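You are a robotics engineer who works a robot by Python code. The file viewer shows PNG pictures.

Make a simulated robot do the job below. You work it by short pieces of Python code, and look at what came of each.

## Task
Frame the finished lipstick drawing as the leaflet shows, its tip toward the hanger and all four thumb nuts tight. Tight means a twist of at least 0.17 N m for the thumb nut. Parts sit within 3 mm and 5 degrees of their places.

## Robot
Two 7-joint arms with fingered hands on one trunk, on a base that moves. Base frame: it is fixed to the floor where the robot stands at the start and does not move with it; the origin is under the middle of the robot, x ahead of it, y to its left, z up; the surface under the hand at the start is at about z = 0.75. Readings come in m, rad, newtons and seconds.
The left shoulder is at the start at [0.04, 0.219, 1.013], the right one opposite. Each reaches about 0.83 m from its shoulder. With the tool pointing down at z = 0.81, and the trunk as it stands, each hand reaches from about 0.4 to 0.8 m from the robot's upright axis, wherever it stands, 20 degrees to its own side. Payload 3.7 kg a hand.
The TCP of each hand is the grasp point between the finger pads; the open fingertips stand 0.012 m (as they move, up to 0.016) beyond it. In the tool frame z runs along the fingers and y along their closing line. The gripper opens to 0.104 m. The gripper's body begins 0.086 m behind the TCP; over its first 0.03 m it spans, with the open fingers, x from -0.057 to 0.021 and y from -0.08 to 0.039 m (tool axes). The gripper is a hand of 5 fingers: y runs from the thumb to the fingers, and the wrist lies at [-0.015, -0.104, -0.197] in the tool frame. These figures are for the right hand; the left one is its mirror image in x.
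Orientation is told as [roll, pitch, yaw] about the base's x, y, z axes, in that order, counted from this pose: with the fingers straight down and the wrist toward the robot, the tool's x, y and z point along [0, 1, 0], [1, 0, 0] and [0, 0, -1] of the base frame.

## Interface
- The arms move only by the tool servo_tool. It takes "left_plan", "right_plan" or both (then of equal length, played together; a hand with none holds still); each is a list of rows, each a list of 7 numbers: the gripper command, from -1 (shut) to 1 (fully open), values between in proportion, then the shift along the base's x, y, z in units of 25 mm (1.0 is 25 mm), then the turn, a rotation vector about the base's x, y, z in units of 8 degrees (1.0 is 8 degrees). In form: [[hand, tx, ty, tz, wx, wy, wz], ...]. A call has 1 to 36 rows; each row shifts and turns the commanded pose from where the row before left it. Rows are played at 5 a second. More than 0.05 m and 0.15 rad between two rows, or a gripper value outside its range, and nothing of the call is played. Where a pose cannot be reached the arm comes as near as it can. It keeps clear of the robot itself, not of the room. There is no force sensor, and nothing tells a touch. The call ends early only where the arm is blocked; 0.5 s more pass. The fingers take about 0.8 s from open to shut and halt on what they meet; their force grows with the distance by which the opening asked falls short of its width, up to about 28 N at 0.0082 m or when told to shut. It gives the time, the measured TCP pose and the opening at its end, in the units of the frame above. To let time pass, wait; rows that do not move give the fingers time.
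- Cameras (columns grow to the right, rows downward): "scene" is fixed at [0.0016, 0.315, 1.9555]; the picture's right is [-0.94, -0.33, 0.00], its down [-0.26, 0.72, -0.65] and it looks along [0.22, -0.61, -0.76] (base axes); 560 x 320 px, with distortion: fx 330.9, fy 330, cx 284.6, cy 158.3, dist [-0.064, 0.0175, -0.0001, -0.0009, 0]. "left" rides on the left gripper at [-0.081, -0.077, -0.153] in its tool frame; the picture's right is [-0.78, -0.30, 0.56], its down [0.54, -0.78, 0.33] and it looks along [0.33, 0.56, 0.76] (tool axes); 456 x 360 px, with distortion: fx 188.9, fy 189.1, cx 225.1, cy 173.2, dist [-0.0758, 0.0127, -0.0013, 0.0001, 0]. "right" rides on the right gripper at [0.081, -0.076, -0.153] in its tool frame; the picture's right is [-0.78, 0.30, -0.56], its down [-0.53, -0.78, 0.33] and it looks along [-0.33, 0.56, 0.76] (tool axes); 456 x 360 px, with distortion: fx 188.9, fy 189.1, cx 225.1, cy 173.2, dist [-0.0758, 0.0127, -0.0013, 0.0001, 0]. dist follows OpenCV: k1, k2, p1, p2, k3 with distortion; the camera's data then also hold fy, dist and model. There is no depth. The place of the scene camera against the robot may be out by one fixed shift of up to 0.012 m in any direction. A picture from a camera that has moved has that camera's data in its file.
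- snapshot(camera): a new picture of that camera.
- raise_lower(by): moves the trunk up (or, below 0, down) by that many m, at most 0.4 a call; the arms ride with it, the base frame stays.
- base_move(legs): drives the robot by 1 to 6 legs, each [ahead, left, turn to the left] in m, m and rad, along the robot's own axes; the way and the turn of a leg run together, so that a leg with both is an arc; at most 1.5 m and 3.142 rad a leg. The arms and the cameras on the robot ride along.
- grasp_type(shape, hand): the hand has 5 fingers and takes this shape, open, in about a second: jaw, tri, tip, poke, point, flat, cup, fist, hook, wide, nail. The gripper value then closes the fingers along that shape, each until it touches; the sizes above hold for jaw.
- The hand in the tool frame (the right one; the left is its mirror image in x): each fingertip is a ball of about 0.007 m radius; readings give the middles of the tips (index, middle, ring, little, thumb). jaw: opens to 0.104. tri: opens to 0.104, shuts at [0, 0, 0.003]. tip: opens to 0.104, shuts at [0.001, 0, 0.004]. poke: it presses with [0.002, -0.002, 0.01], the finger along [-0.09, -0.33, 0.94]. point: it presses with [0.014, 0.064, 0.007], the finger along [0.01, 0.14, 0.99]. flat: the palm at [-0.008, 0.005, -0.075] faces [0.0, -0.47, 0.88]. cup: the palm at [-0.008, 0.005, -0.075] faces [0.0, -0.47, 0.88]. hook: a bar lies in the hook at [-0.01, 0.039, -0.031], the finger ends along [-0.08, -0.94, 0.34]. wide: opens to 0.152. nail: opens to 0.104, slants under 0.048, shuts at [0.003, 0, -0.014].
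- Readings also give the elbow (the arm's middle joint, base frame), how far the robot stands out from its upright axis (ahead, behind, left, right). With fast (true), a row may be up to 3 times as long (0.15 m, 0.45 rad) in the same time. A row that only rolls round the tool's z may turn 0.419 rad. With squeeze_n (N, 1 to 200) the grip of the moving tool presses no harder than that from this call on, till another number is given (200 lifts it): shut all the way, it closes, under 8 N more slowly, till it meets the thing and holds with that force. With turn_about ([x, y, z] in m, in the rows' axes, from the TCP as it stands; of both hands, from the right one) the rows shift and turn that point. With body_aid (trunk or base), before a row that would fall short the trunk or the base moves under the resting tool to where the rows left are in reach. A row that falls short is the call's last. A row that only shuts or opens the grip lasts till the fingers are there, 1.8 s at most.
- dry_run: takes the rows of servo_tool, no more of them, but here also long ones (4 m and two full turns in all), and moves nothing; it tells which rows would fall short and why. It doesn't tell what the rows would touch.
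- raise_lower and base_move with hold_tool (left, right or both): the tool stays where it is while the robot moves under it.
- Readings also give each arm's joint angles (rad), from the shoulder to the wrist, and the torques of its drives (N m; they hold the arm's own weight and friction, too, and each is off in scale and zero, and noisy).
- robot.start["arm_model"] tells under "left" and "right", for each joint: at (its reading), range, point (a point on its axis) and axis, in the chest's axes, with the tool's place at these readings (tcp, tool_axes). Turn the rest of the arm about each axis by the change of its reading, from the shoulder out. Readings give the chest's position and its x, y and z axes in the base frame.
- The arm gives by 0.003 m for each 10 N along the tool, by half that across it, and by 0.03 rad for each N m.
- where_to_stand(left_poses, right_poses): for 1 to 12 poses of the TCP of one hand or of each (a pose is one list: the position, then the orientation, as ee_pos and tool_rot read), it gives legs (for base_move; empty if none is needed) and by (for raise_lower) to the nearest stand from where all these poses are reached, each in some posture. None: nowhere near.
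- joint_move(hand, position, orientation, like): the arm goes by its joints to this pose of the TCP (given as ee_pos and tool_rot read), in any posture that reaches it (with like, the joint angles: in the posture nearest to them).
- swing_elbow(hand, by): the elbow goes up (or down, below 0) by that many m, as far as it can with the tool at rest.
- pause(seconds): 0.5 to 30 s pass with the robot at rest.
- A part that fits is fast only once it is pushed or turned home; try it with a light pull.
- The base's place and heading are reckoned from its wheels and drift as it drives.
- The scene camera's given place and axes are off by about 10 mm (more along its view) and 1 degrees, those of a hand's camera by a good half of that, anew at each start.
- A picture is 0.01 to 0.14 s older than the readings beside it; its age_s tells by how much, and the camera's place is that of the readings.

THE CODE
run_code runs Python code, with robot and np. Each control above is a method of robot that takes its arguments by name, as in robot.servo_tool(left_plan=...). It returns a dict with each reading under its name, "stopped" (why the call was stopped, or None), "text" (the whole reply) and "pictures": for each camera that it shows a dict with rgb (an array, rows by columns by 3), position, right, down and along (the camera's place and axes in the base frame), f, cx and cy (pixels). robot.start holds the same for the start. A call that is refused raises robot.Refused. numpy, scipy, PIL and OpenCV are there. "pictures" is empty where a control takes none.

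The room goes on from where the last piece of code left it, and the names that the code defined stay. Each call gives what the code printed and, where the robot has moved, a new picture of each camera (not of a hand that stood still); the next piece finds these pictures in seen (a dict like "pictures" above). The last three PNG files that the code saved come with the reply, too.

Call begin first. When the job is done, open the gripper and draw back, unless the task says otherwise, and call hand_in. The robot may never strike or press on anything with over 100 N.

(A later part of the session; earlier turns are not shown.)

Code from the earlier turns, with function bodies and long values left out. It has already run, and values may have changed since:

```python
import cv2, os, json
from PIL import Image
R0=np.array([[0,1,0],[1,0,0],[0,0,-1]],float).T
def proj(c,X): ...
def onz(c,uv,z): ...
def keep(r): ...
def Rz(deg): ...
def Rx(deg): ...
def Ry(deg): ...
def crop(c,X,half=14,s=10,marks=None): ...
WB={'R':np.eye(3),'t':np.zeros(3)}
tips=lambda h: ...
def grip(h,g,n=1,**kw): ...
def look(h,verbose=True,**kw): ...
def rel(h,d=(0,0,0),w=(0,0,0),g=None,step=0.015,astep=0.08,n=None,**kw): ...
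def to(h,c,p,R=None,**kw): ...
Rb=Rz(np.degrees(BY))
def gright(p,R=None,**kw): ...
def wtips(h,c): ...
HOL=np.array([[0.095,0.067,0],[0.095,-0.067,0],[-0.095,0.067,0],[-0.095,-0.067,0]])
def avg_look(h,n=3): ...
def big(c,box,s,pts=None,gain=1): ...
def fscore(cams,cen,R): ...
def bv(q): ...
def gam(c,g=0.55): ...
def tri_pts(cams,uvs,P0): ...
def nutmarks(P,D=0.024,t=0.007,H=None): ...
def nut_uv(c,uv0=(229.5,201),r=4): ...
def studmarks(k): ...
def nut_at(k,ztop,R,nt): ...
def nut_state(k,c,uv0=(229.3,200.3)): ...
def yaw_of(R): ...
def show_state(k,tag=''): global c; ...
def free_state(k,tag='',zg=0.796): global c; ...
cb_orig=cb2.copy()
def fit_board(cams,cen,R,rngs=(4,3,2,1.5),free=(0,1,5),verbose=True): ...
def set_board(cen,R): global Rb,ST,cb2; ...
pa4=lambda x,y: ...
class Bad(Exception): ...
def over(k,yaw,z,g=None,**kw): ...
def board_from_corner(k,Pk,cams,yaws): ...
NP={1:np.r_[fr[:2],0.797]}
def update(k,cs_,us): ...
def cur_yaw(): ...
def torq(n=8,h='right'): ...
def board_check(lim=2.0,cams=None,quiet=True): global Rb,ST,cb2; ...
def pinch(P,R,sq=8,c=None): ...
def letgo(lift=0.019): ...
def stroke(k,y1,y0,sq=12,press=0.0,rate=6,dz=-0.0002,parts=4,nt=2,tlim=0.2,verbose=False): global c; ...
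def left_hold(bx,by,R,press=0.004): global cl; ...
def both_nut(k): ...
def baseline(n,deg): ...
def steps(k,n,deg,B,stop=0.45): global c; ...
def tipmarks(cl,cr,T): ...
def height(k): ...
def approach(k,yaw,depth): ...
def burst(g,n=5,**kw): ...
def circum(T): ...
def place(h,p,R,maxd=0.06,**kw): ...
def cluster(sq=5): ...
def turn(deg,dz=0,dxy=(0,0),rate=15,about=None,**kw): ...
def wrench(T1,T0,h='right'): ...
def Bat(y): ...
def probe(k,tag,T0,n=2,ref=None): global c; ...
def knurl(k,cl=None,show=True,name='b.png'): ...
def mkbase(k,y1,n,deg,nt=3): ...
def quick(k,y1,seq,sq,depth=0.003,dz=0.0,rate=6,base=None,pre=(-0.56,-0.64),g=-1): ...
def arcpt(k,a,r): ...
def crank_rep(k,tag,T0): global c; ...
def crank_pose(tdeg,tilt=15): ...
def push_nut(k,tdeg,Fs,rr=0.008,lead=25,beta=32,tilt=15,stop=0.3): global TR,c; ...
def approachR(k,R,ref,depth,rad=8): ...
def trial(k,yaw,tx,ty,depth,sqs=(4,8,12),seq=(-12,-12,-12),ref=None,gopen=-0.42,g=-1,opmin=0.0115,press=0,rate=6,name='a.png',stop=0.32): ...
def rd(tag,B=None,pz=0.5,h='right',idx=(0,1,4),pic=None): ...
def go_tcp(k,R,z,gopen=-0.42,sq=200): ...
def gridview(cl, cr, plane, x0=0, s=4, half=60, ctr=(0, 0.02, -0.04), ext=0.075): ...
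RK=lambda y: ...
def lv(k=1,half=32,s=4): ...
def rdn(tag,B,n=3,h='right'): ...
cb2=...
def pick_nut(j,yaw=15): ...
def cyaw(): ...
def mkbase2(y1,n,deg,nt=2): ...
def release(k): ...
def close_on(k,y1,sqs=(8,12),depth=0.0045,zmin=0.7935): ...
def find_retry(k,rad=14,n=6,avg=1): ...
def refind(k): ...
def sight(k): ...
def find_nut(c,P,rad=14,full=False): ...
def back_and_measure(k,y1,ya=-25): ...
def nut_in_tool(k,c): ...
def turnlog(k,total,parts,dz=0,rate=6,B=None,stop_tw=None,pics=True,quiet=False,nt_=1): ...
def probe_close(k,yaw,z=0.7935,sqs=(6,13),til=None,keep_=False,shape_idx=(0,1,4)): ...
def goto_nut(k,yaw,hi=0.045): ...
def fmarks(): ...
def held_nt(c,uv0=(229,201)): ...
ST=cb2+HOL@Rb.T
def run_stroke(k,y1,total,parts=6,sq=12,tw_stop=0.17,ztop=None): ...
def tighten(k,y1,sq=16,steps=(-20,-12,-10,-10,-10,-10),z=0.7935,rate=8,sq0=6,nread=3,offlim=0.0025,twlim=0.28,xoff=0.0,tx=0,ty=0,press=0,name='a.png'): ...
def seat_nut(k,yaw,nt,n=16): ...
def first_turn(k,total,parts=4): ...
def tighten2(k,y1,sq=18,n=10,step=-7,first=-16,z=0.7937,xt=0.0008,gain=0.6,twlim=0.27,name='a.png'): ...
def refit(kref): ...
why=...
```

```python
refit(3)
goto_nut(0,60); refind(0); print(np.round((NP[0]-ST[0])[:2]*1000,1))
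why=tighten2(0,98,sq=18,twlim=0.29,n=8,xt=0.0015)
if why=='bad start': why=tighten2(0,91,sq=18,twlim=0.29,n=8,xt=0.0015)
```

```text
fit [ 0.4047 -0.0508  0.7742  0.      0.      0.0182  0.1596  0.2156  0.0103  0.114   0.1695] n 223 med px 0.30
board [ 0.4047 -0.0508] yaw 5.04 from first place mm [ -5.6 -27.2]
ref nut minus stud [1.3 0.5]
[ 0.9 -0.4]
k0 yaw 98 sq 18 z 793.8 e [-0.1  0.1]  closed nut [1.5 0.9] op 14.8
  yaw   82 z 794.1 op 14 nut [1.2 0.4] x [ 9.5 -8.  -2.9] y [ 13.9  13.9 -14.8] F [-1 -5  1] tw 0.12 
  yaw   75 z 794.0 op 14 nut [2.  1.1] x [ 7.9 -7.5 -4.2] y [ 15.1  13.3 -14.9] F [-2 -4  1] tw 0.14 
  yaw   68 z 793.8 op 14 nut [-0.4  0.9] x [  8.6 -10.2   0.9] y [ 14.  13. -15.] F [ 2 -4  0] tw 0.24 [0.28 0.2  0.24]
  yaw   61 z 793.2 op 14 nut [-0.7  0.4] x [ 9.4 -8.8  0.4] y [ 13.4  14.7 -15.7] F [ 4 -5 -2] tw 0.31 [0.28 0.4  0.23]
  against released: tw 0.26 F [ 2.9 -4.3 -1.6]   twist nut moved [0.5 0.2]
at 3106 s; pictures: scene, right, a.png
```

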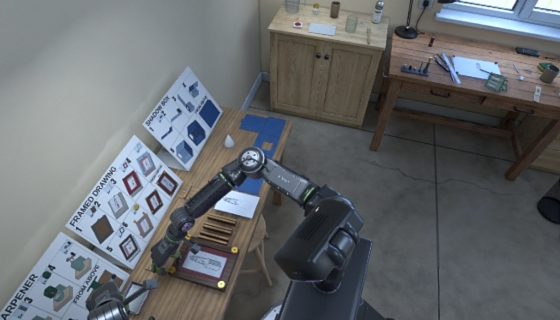

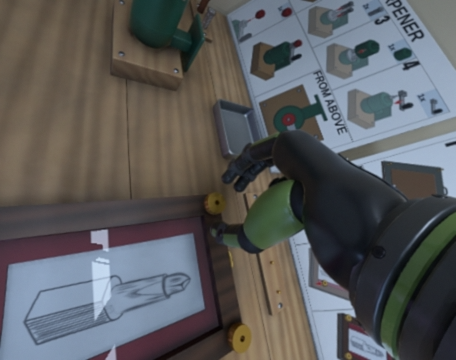

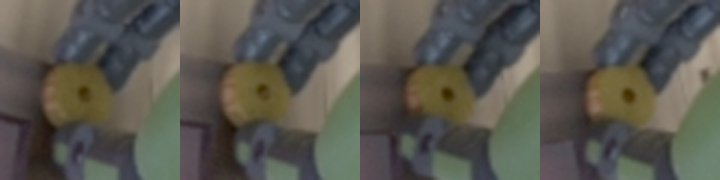

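```python
rel('right',[0,0,0.04],step=0.012)
Rv=Rz(0)@R0@Rx(20)@Ry(15)
gright(np.array([0.47,-0.13,0.91]),Rv,quiet=True,astep=0.12)
cr=avg_look('right',3); cl=avg_look('left',2); ce,R_=board_from_corner(0,NP[0],[cr,cl],np.arange(-4,18,0.5)); set_board(ce,R_)
def plan(c,z=0.778,x0=0.24,x1=0.62,y0=-0.27,y1=0.14,s=2400):
    xs=np.arange(x1,x0,-1/s); ys=np.arange(y1,y0,-1/s); Y,X=np.meshgrid(ys,xs)
    uv=proj(c,np.c_[X.ravel(),Y.ravel(),np.full(X.size,z)]).astype(np.float32)
    im=cv2.remap(gam(c,0.65)['rgb'],uv[:,0].reshape(X.shape),uv[:,1].reshape(X.shape),cv2.INTER_CUBIC)
    px=lambda P:(int((y1-P[1])*s),int((x1-P[0])*s))
    for x in np.arange(0.25,x1,0.05): cv2.putText(im,'%.2f'%x,(2,px([x,0])[1]+4),0,0.45,(255,255,0),1)
    for y in np.arange(-0.25,y1,0.05): cv2.putText(im,'%.2f'%y,(px([0,y])[0]-18,14),0,0.45,(255,255,0),1)
    Ro=Rz(8.65); q=np.array([px(cb_orig+Ro@[a*0.108,b*0.08,0]) for a,b in ((1,1),(1,-1),(-1,-1),(-1,1))]); cv2.polylines(im,[q],True,(0,255,0),1)
    return im
Image.fromarray(plan(cr)).save('a.png')
```

```text
fit [ 0.4043 -0.0506  0.7742  0.      0.     -0.0043  0.1596  0.2156  0.0103  0.114   0.1695] n 373 med px 0.17
board [ 0.4043 -0.0506] yaw 4.75 from first place mm [ -5.9 -27. ]
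at 3110 s; pictures: scene, right, a.png
```

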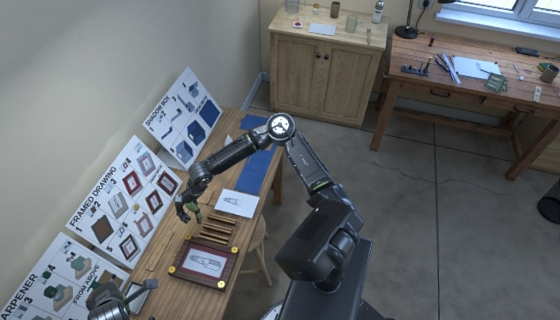

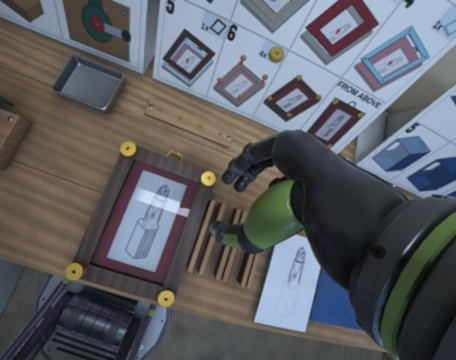

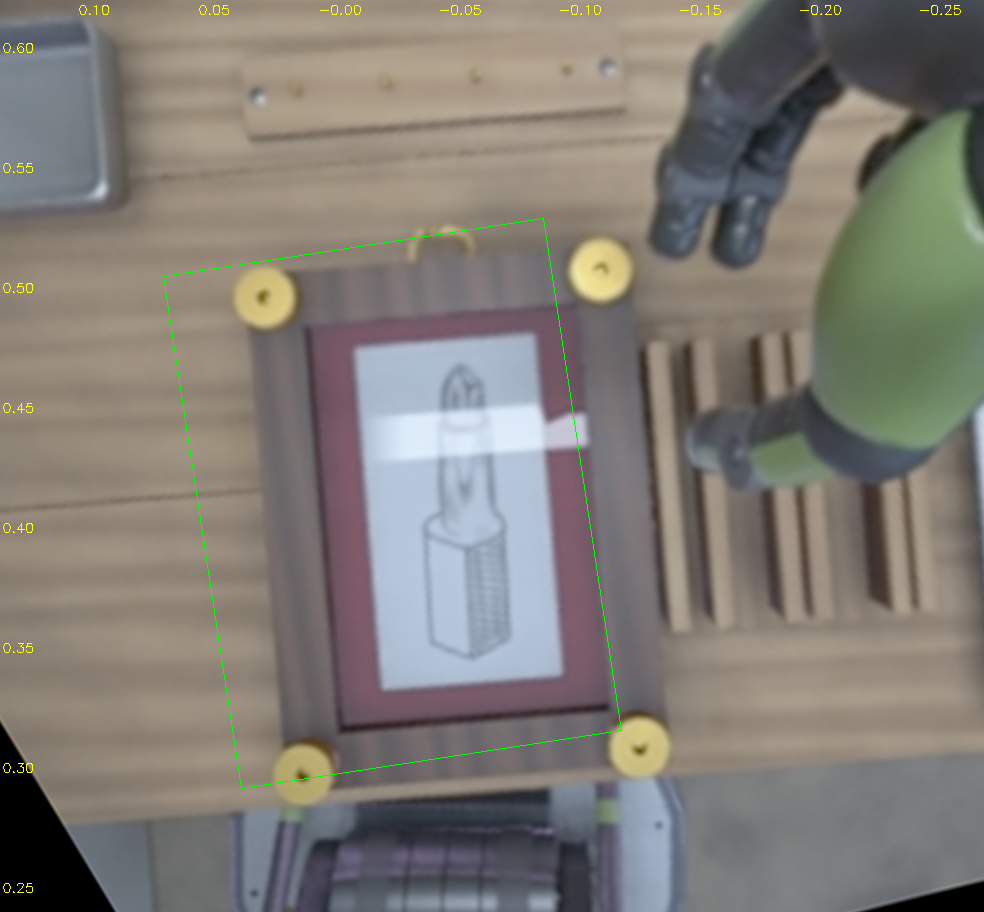

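```python
keep(robot.grasp_type(shape='poke',hand='right')); grip('right',-1,1,squeeze_n=200)
Rr=Rz(10)@R0; tp=tips('right')[0]; print(tp)
def brd_from_nuts(c,ks=(0,1,2,3),rad=9):
    Ps=[];Hs=[]
    for j in ks:
        Q=np.r_[ST[j,:2],0.7938]; u=proj(c,Q[None])[0]
        if not (8<u[0]<448 and 8<u[1]<352): continue
        try: Ps.append(onz(c,find_nut(c,Q,rad),0.7938).ravel()[:2]); Hs.append(HOL[j,:2])
        except Bad: pass
    return np.array(Ps),np.array(Hs)
def track(c,pred):
    global cb2,ST
    cb2=cb2+pred; ST=cb2+HOL@Rb.T; best=None; y0=np.degrees(np.arctan2(Rb[1,0],Rb[0,0])); cams=[c,look('left',False)]
    for dx in (-0.003,0,0.003):
        for dy in (-0.004,-0.002,0,0.002,0.004):
            for da in (-1.5,0,1.5):
                ce=np.r_[cb2[:2]+[dx,dy],0.7742]; sc=fscore(cams,ce,Rz(y0+da))
                if best is None or sc>best[0]: best=(sc,ce,Rz(y0+da))
    ce,R_=fit_board(cams,best[1],best[2],rngs=(3,2,1.5),verbose=False); set_board(ce,R_)
P=cb2+Rb@[0.03,0.057-0.013,0]; P[2]=0.7795
gright(P+[0,0,0.04]-Rr@tp,Rr,quiet=True,astep=0.12); gright(P+[0,0,0.012]-Rr@tp,Rr,quiet=True)
c=look('right',False); to('right',c,P-Rr@tp,Rr,step=0.004); c=look('right',False); print('tip',wtips('right',c)[0],P)
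for i in range(9):
    tip=wtips('right',c)[0]; d=Rb@np.array([0,1,0])*min(0.005,max(0.002,cb_orig[1]-cb2[1])); d[2]=np.clip(0.6*(0.7792-tip[2]),-0.001,0.001)
    rel('right',WB['R'].T@d,n=1); c=look('right',False); tip=wtips('right',c)[0]; tb=Rb.T@(tip-cb2)
    print(i,'tip in board',np.round(tb[:2]*1000,1),'z %.1f'%(tip[2]*1000),end=' '); track(c,Rb@[0,max(0,tb[1]-0.0505)*0.8,0])
    if cb2[1]>cb_orig[1]-0.002 or (Rb.T@(tip-cb2))[1]>0.056: break
```

```text
[ 0.0023 -0.0002  0.0027]
tip [ 0.4301 -0.0048  0.7808] [ 0.4306 -0.0043  0.7795]
0 tip in board [29.9 49.1] z 780.0 board [ 0.405  -0.0512] yaw 4.91 from first place mm [ -5.3 -27.6]
1 tip in board [32.1 53.5] z 779.2 board [ 0.4088 -0.0487] yaw 5.21 from first place mm [ -1.4 -25.1]
2 tip in board [26.5 56.2] z 779.6 board [ 0.4118 -0.0436] yaw 6.33 from first place mm [  1.6 -20. ]
3 tip in board [24.5 55.6] z 779.2 board [ 0.4058 -0.0398] yaw 6.81 from first place mm [ -4.5 -16.2]
4 tip in board [27.7 55. ] z 780.0 board [ 0.4065 -0.0364] yaw 7.10 from first place mm [ -3.8 -12.8]
5 tip in board [27.2 56.7] z 779.7 board [ 0.4076 -0.0312] yaw 7.51 from first place mm [-2.7 -7.6]
6 tip in board [26.4 57.4] z 779.6 board [ 0.4086 -0.0253] yaw 7.99 from first place mm [-1.6 -1.8]
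at 3127 s; pictures: scene, right
```

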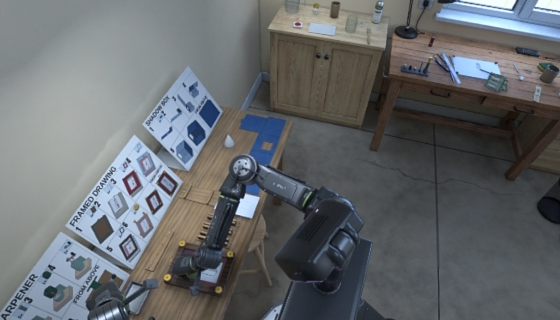

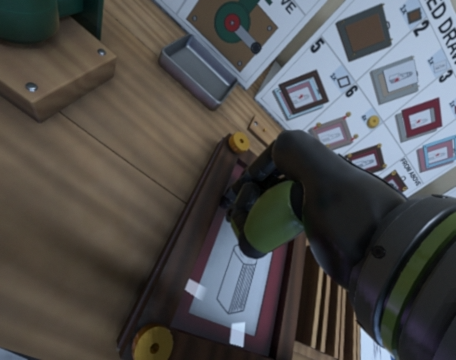

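```python
rel('right',WB['R'].T@(Rb@np.array([0,-0.007,0.001])),n=1); rel('right',[0,0,0.06],step=0.012)
keep(robot.grasp_type(shape='tri',hand='right')); grip('right',-0.3,1)
gright(np.array([0.47,-0.12,0.91]),Rv,quiet=True,astep=0.12)
cr=avg_look('right',3); track(cr,np.zeros(3))
Ps,Hs=brd_from_nuts(cr,rad=12); print(np.round((Ps-(cb2[:2]+Hs@Rb[:2,:2].T))*1000,1))
Image.fromarray(plan(cr)).save('a.png')
```

```text
board [ 0.4082 -0.0243] yaw 7.88 from first place mm [-2.1 -0.7]
[[ 0.6  0.6]
 [-0.1  0.6]
 [-0.6  0.2]]
at 3134 s; pictures: scene, right, a.png
```

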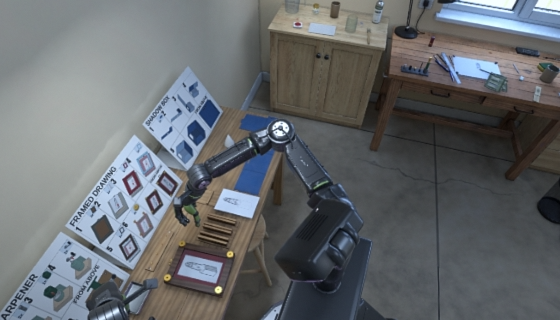

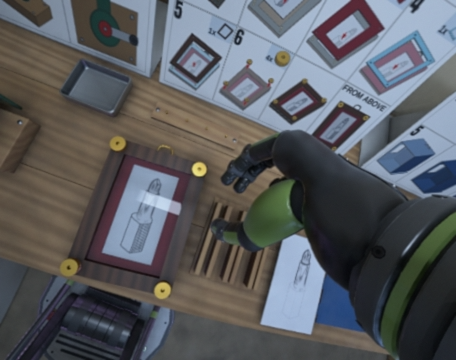

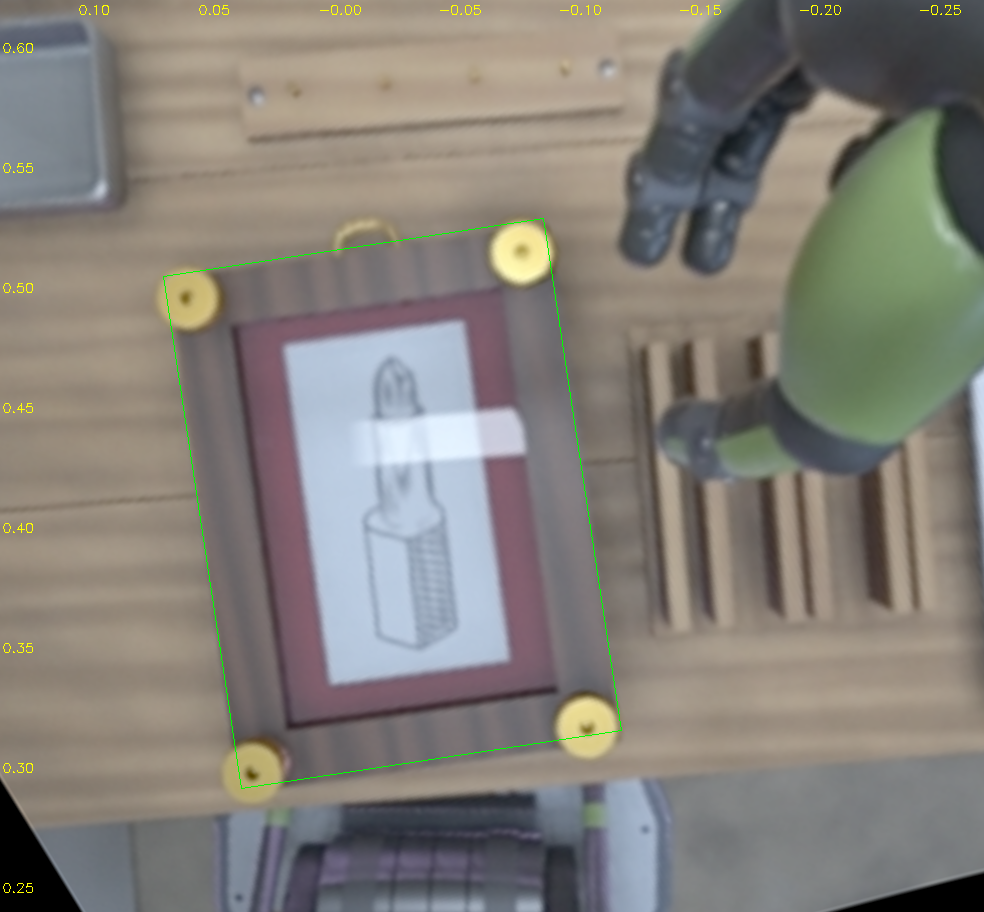

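```python
c1=cr
gright(np.array([0.42,-0.12,0.90]),Rz(55)@R0,quiet=True,astep=0.12); c2=avg_look('right',3)
gright(np.array([0.46,-0.20,0.88]),Rz(-20)@R0,quiet=True,astep=0.12); c3=avg_look('right',3)
til=[]
for j in range(4):
    Q=np.r_[ST[j,:2],0.7938]; cs=[];us=[]
    for c in (c1,c2,c3):
        u=proj(c,Q[None])[0]
        if 10<u[0]<446 and 10<u[1]<350:
            try: us.append(find_nut(c,Q,6)); cs.append(c)
            except Bad: pass
    if len(cs)>=2: P,f=tri_pts(cs,us,Q); print(j,len(cs),'offset from stud/seat mm',np.round((P-Q)*1000,1),'res %.1f'%np.abs(f).max())
    else: print(j,'views',len(cs))
    til.append(np.vstack([crop(gam(c,0.6),Q,22,6,marks=nutmarks(Q,0.0226,0.009)) for c in (c1,c2,c3)]))
leaf=big(gam(c1,0.7),(160,0,420,160),4); H=792
Image.fromarray(np.hstack(til+[cv2.resize(leaf,(int(1040*0.9),int(640*0.9)))[:H].repeat(1,0) if False else np.pad(cv2.resize(leaf,(910,560)),((0,H-560),(0,0),(0,0)))])).save('a.png')
```

```text
0 views 1
1 views 1
2 2 offset from stud/seat mm [ 1.1 -0.6  2.3] res 0.3
3 views 1
at 3139 s; pictures: scene, right, a.png
```

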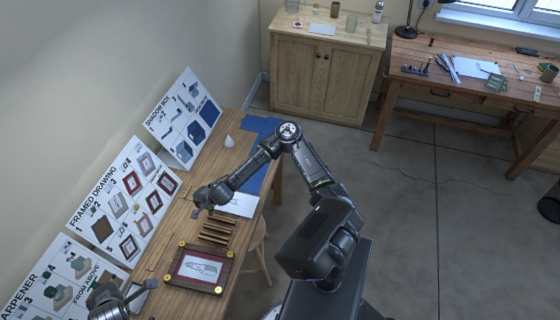

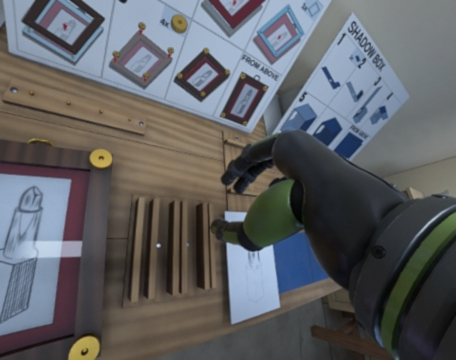

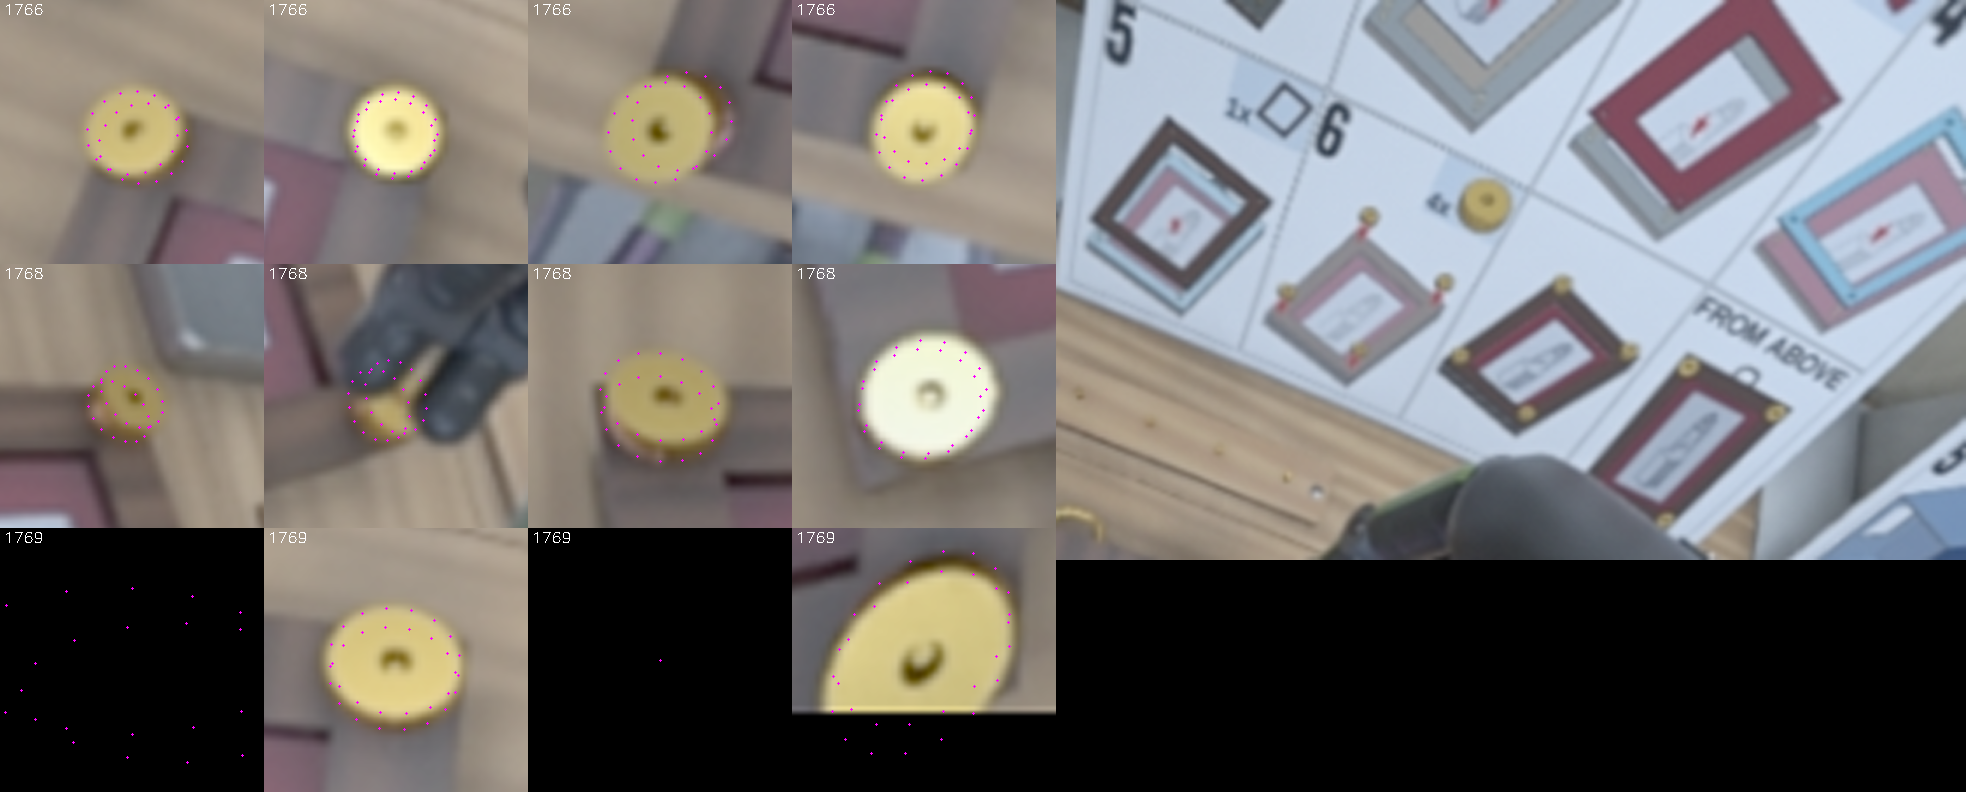

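```python
rel('right',[0,0,0.09],step=0.02)
gright(np.array([0.40,-0.24,0.99]),Rz(0)@R0,quiet=True,astep=0.12)
keep(robot.grasp_type(shape='jaw',hand='right')); grip('right',1,1,squeeze_n=200)
keep(robot.grasp_type(shape='jaw',hand='left')); grip('left',1,1)
r=keep(robot.pause(seconds=2)); print(r['left_ee_pos'],r['left_opening'],r['right_ee_pos'],r['right_opening'],r['stands out'])
cr=avg_look('right',2); track(cr,np.zeros(3))
s0=robot.start['pictures']['scene']['rgb']; s1=robot.snapshot(camera='scene')['pictures']['scene']['rgb']
Image.fromarray(np.hstack([cv2.resize(s[90:320,60:330],None,fx=3.4,fy=3.4,interpolation=cv2.INTER_CUBIC) for s in (s0,s1)])).save('a.png')
```

```text
[0.453, 0.2142, 1.0527] 0.0991 [0.3981, -0.2433, 0.9903] 0.1033 [0.579, 0.368, 0.443, 0.574]
board [ 0.408  -0.0246] yaw 7.60 from first place mm [-2.2 -1. ]
at 3147 s; pictures: scene, right, left, a.png
```

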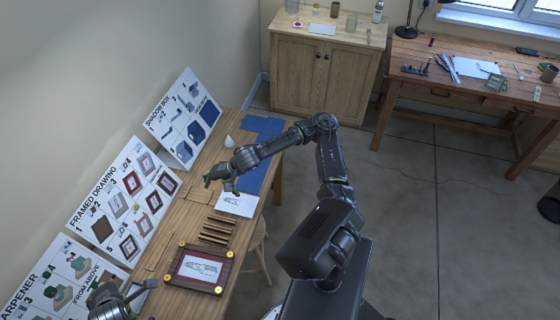

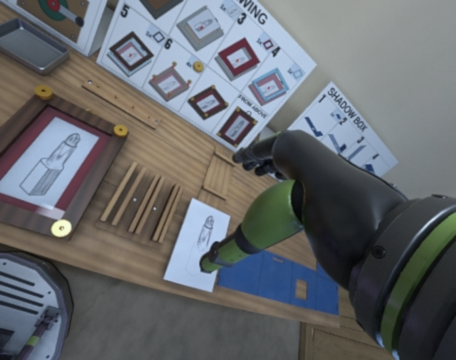

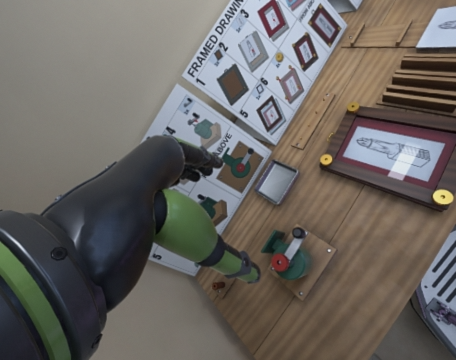

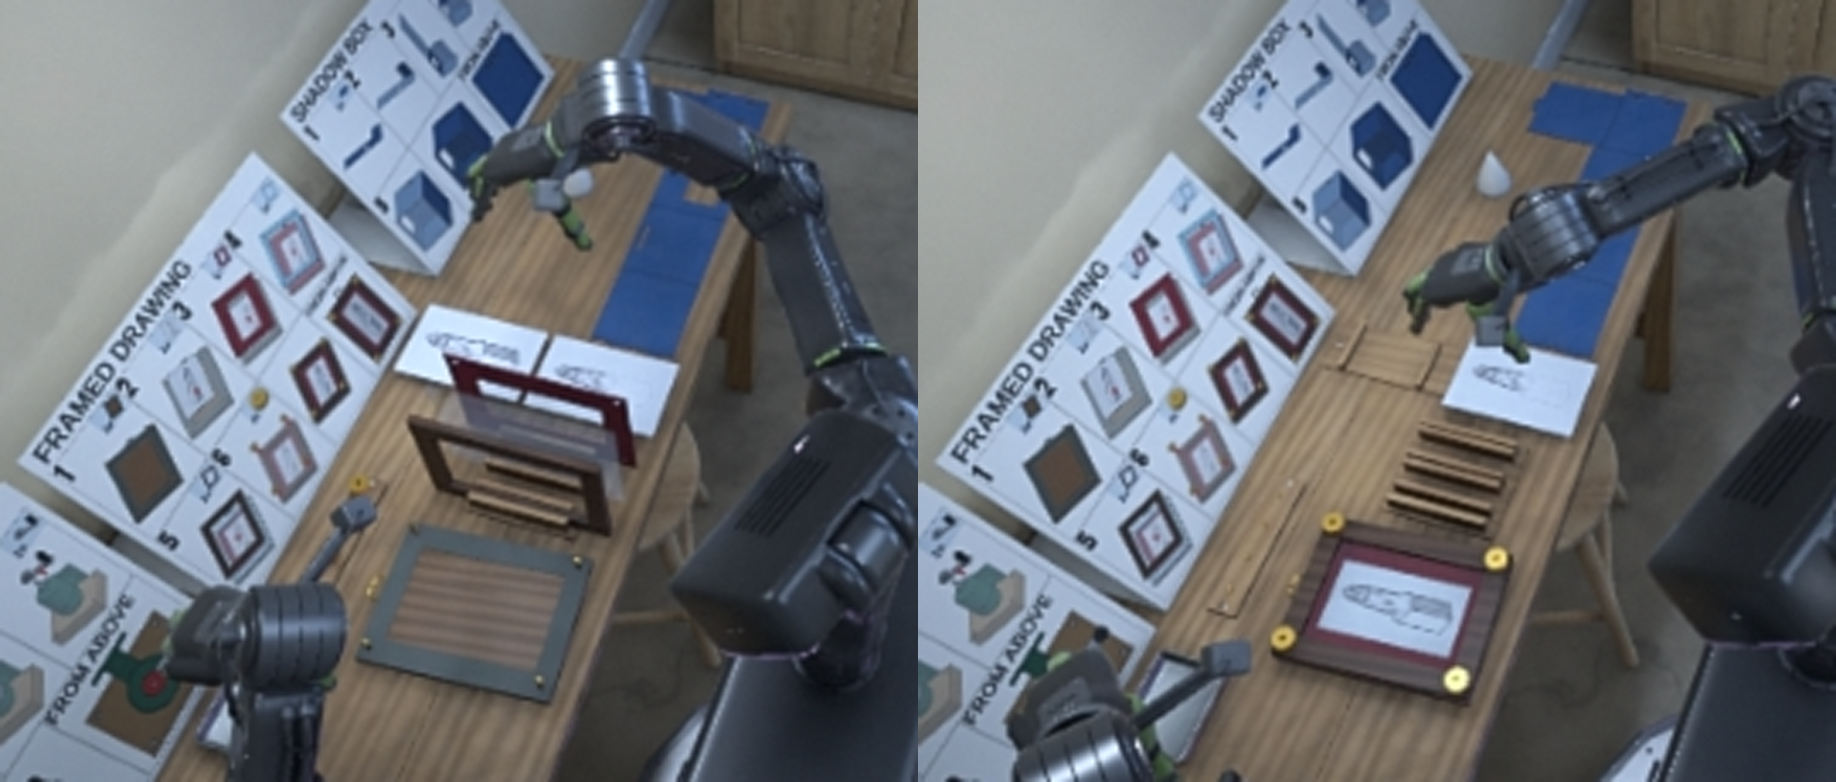

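Request:
hand_in()

```text
Handed in.
```

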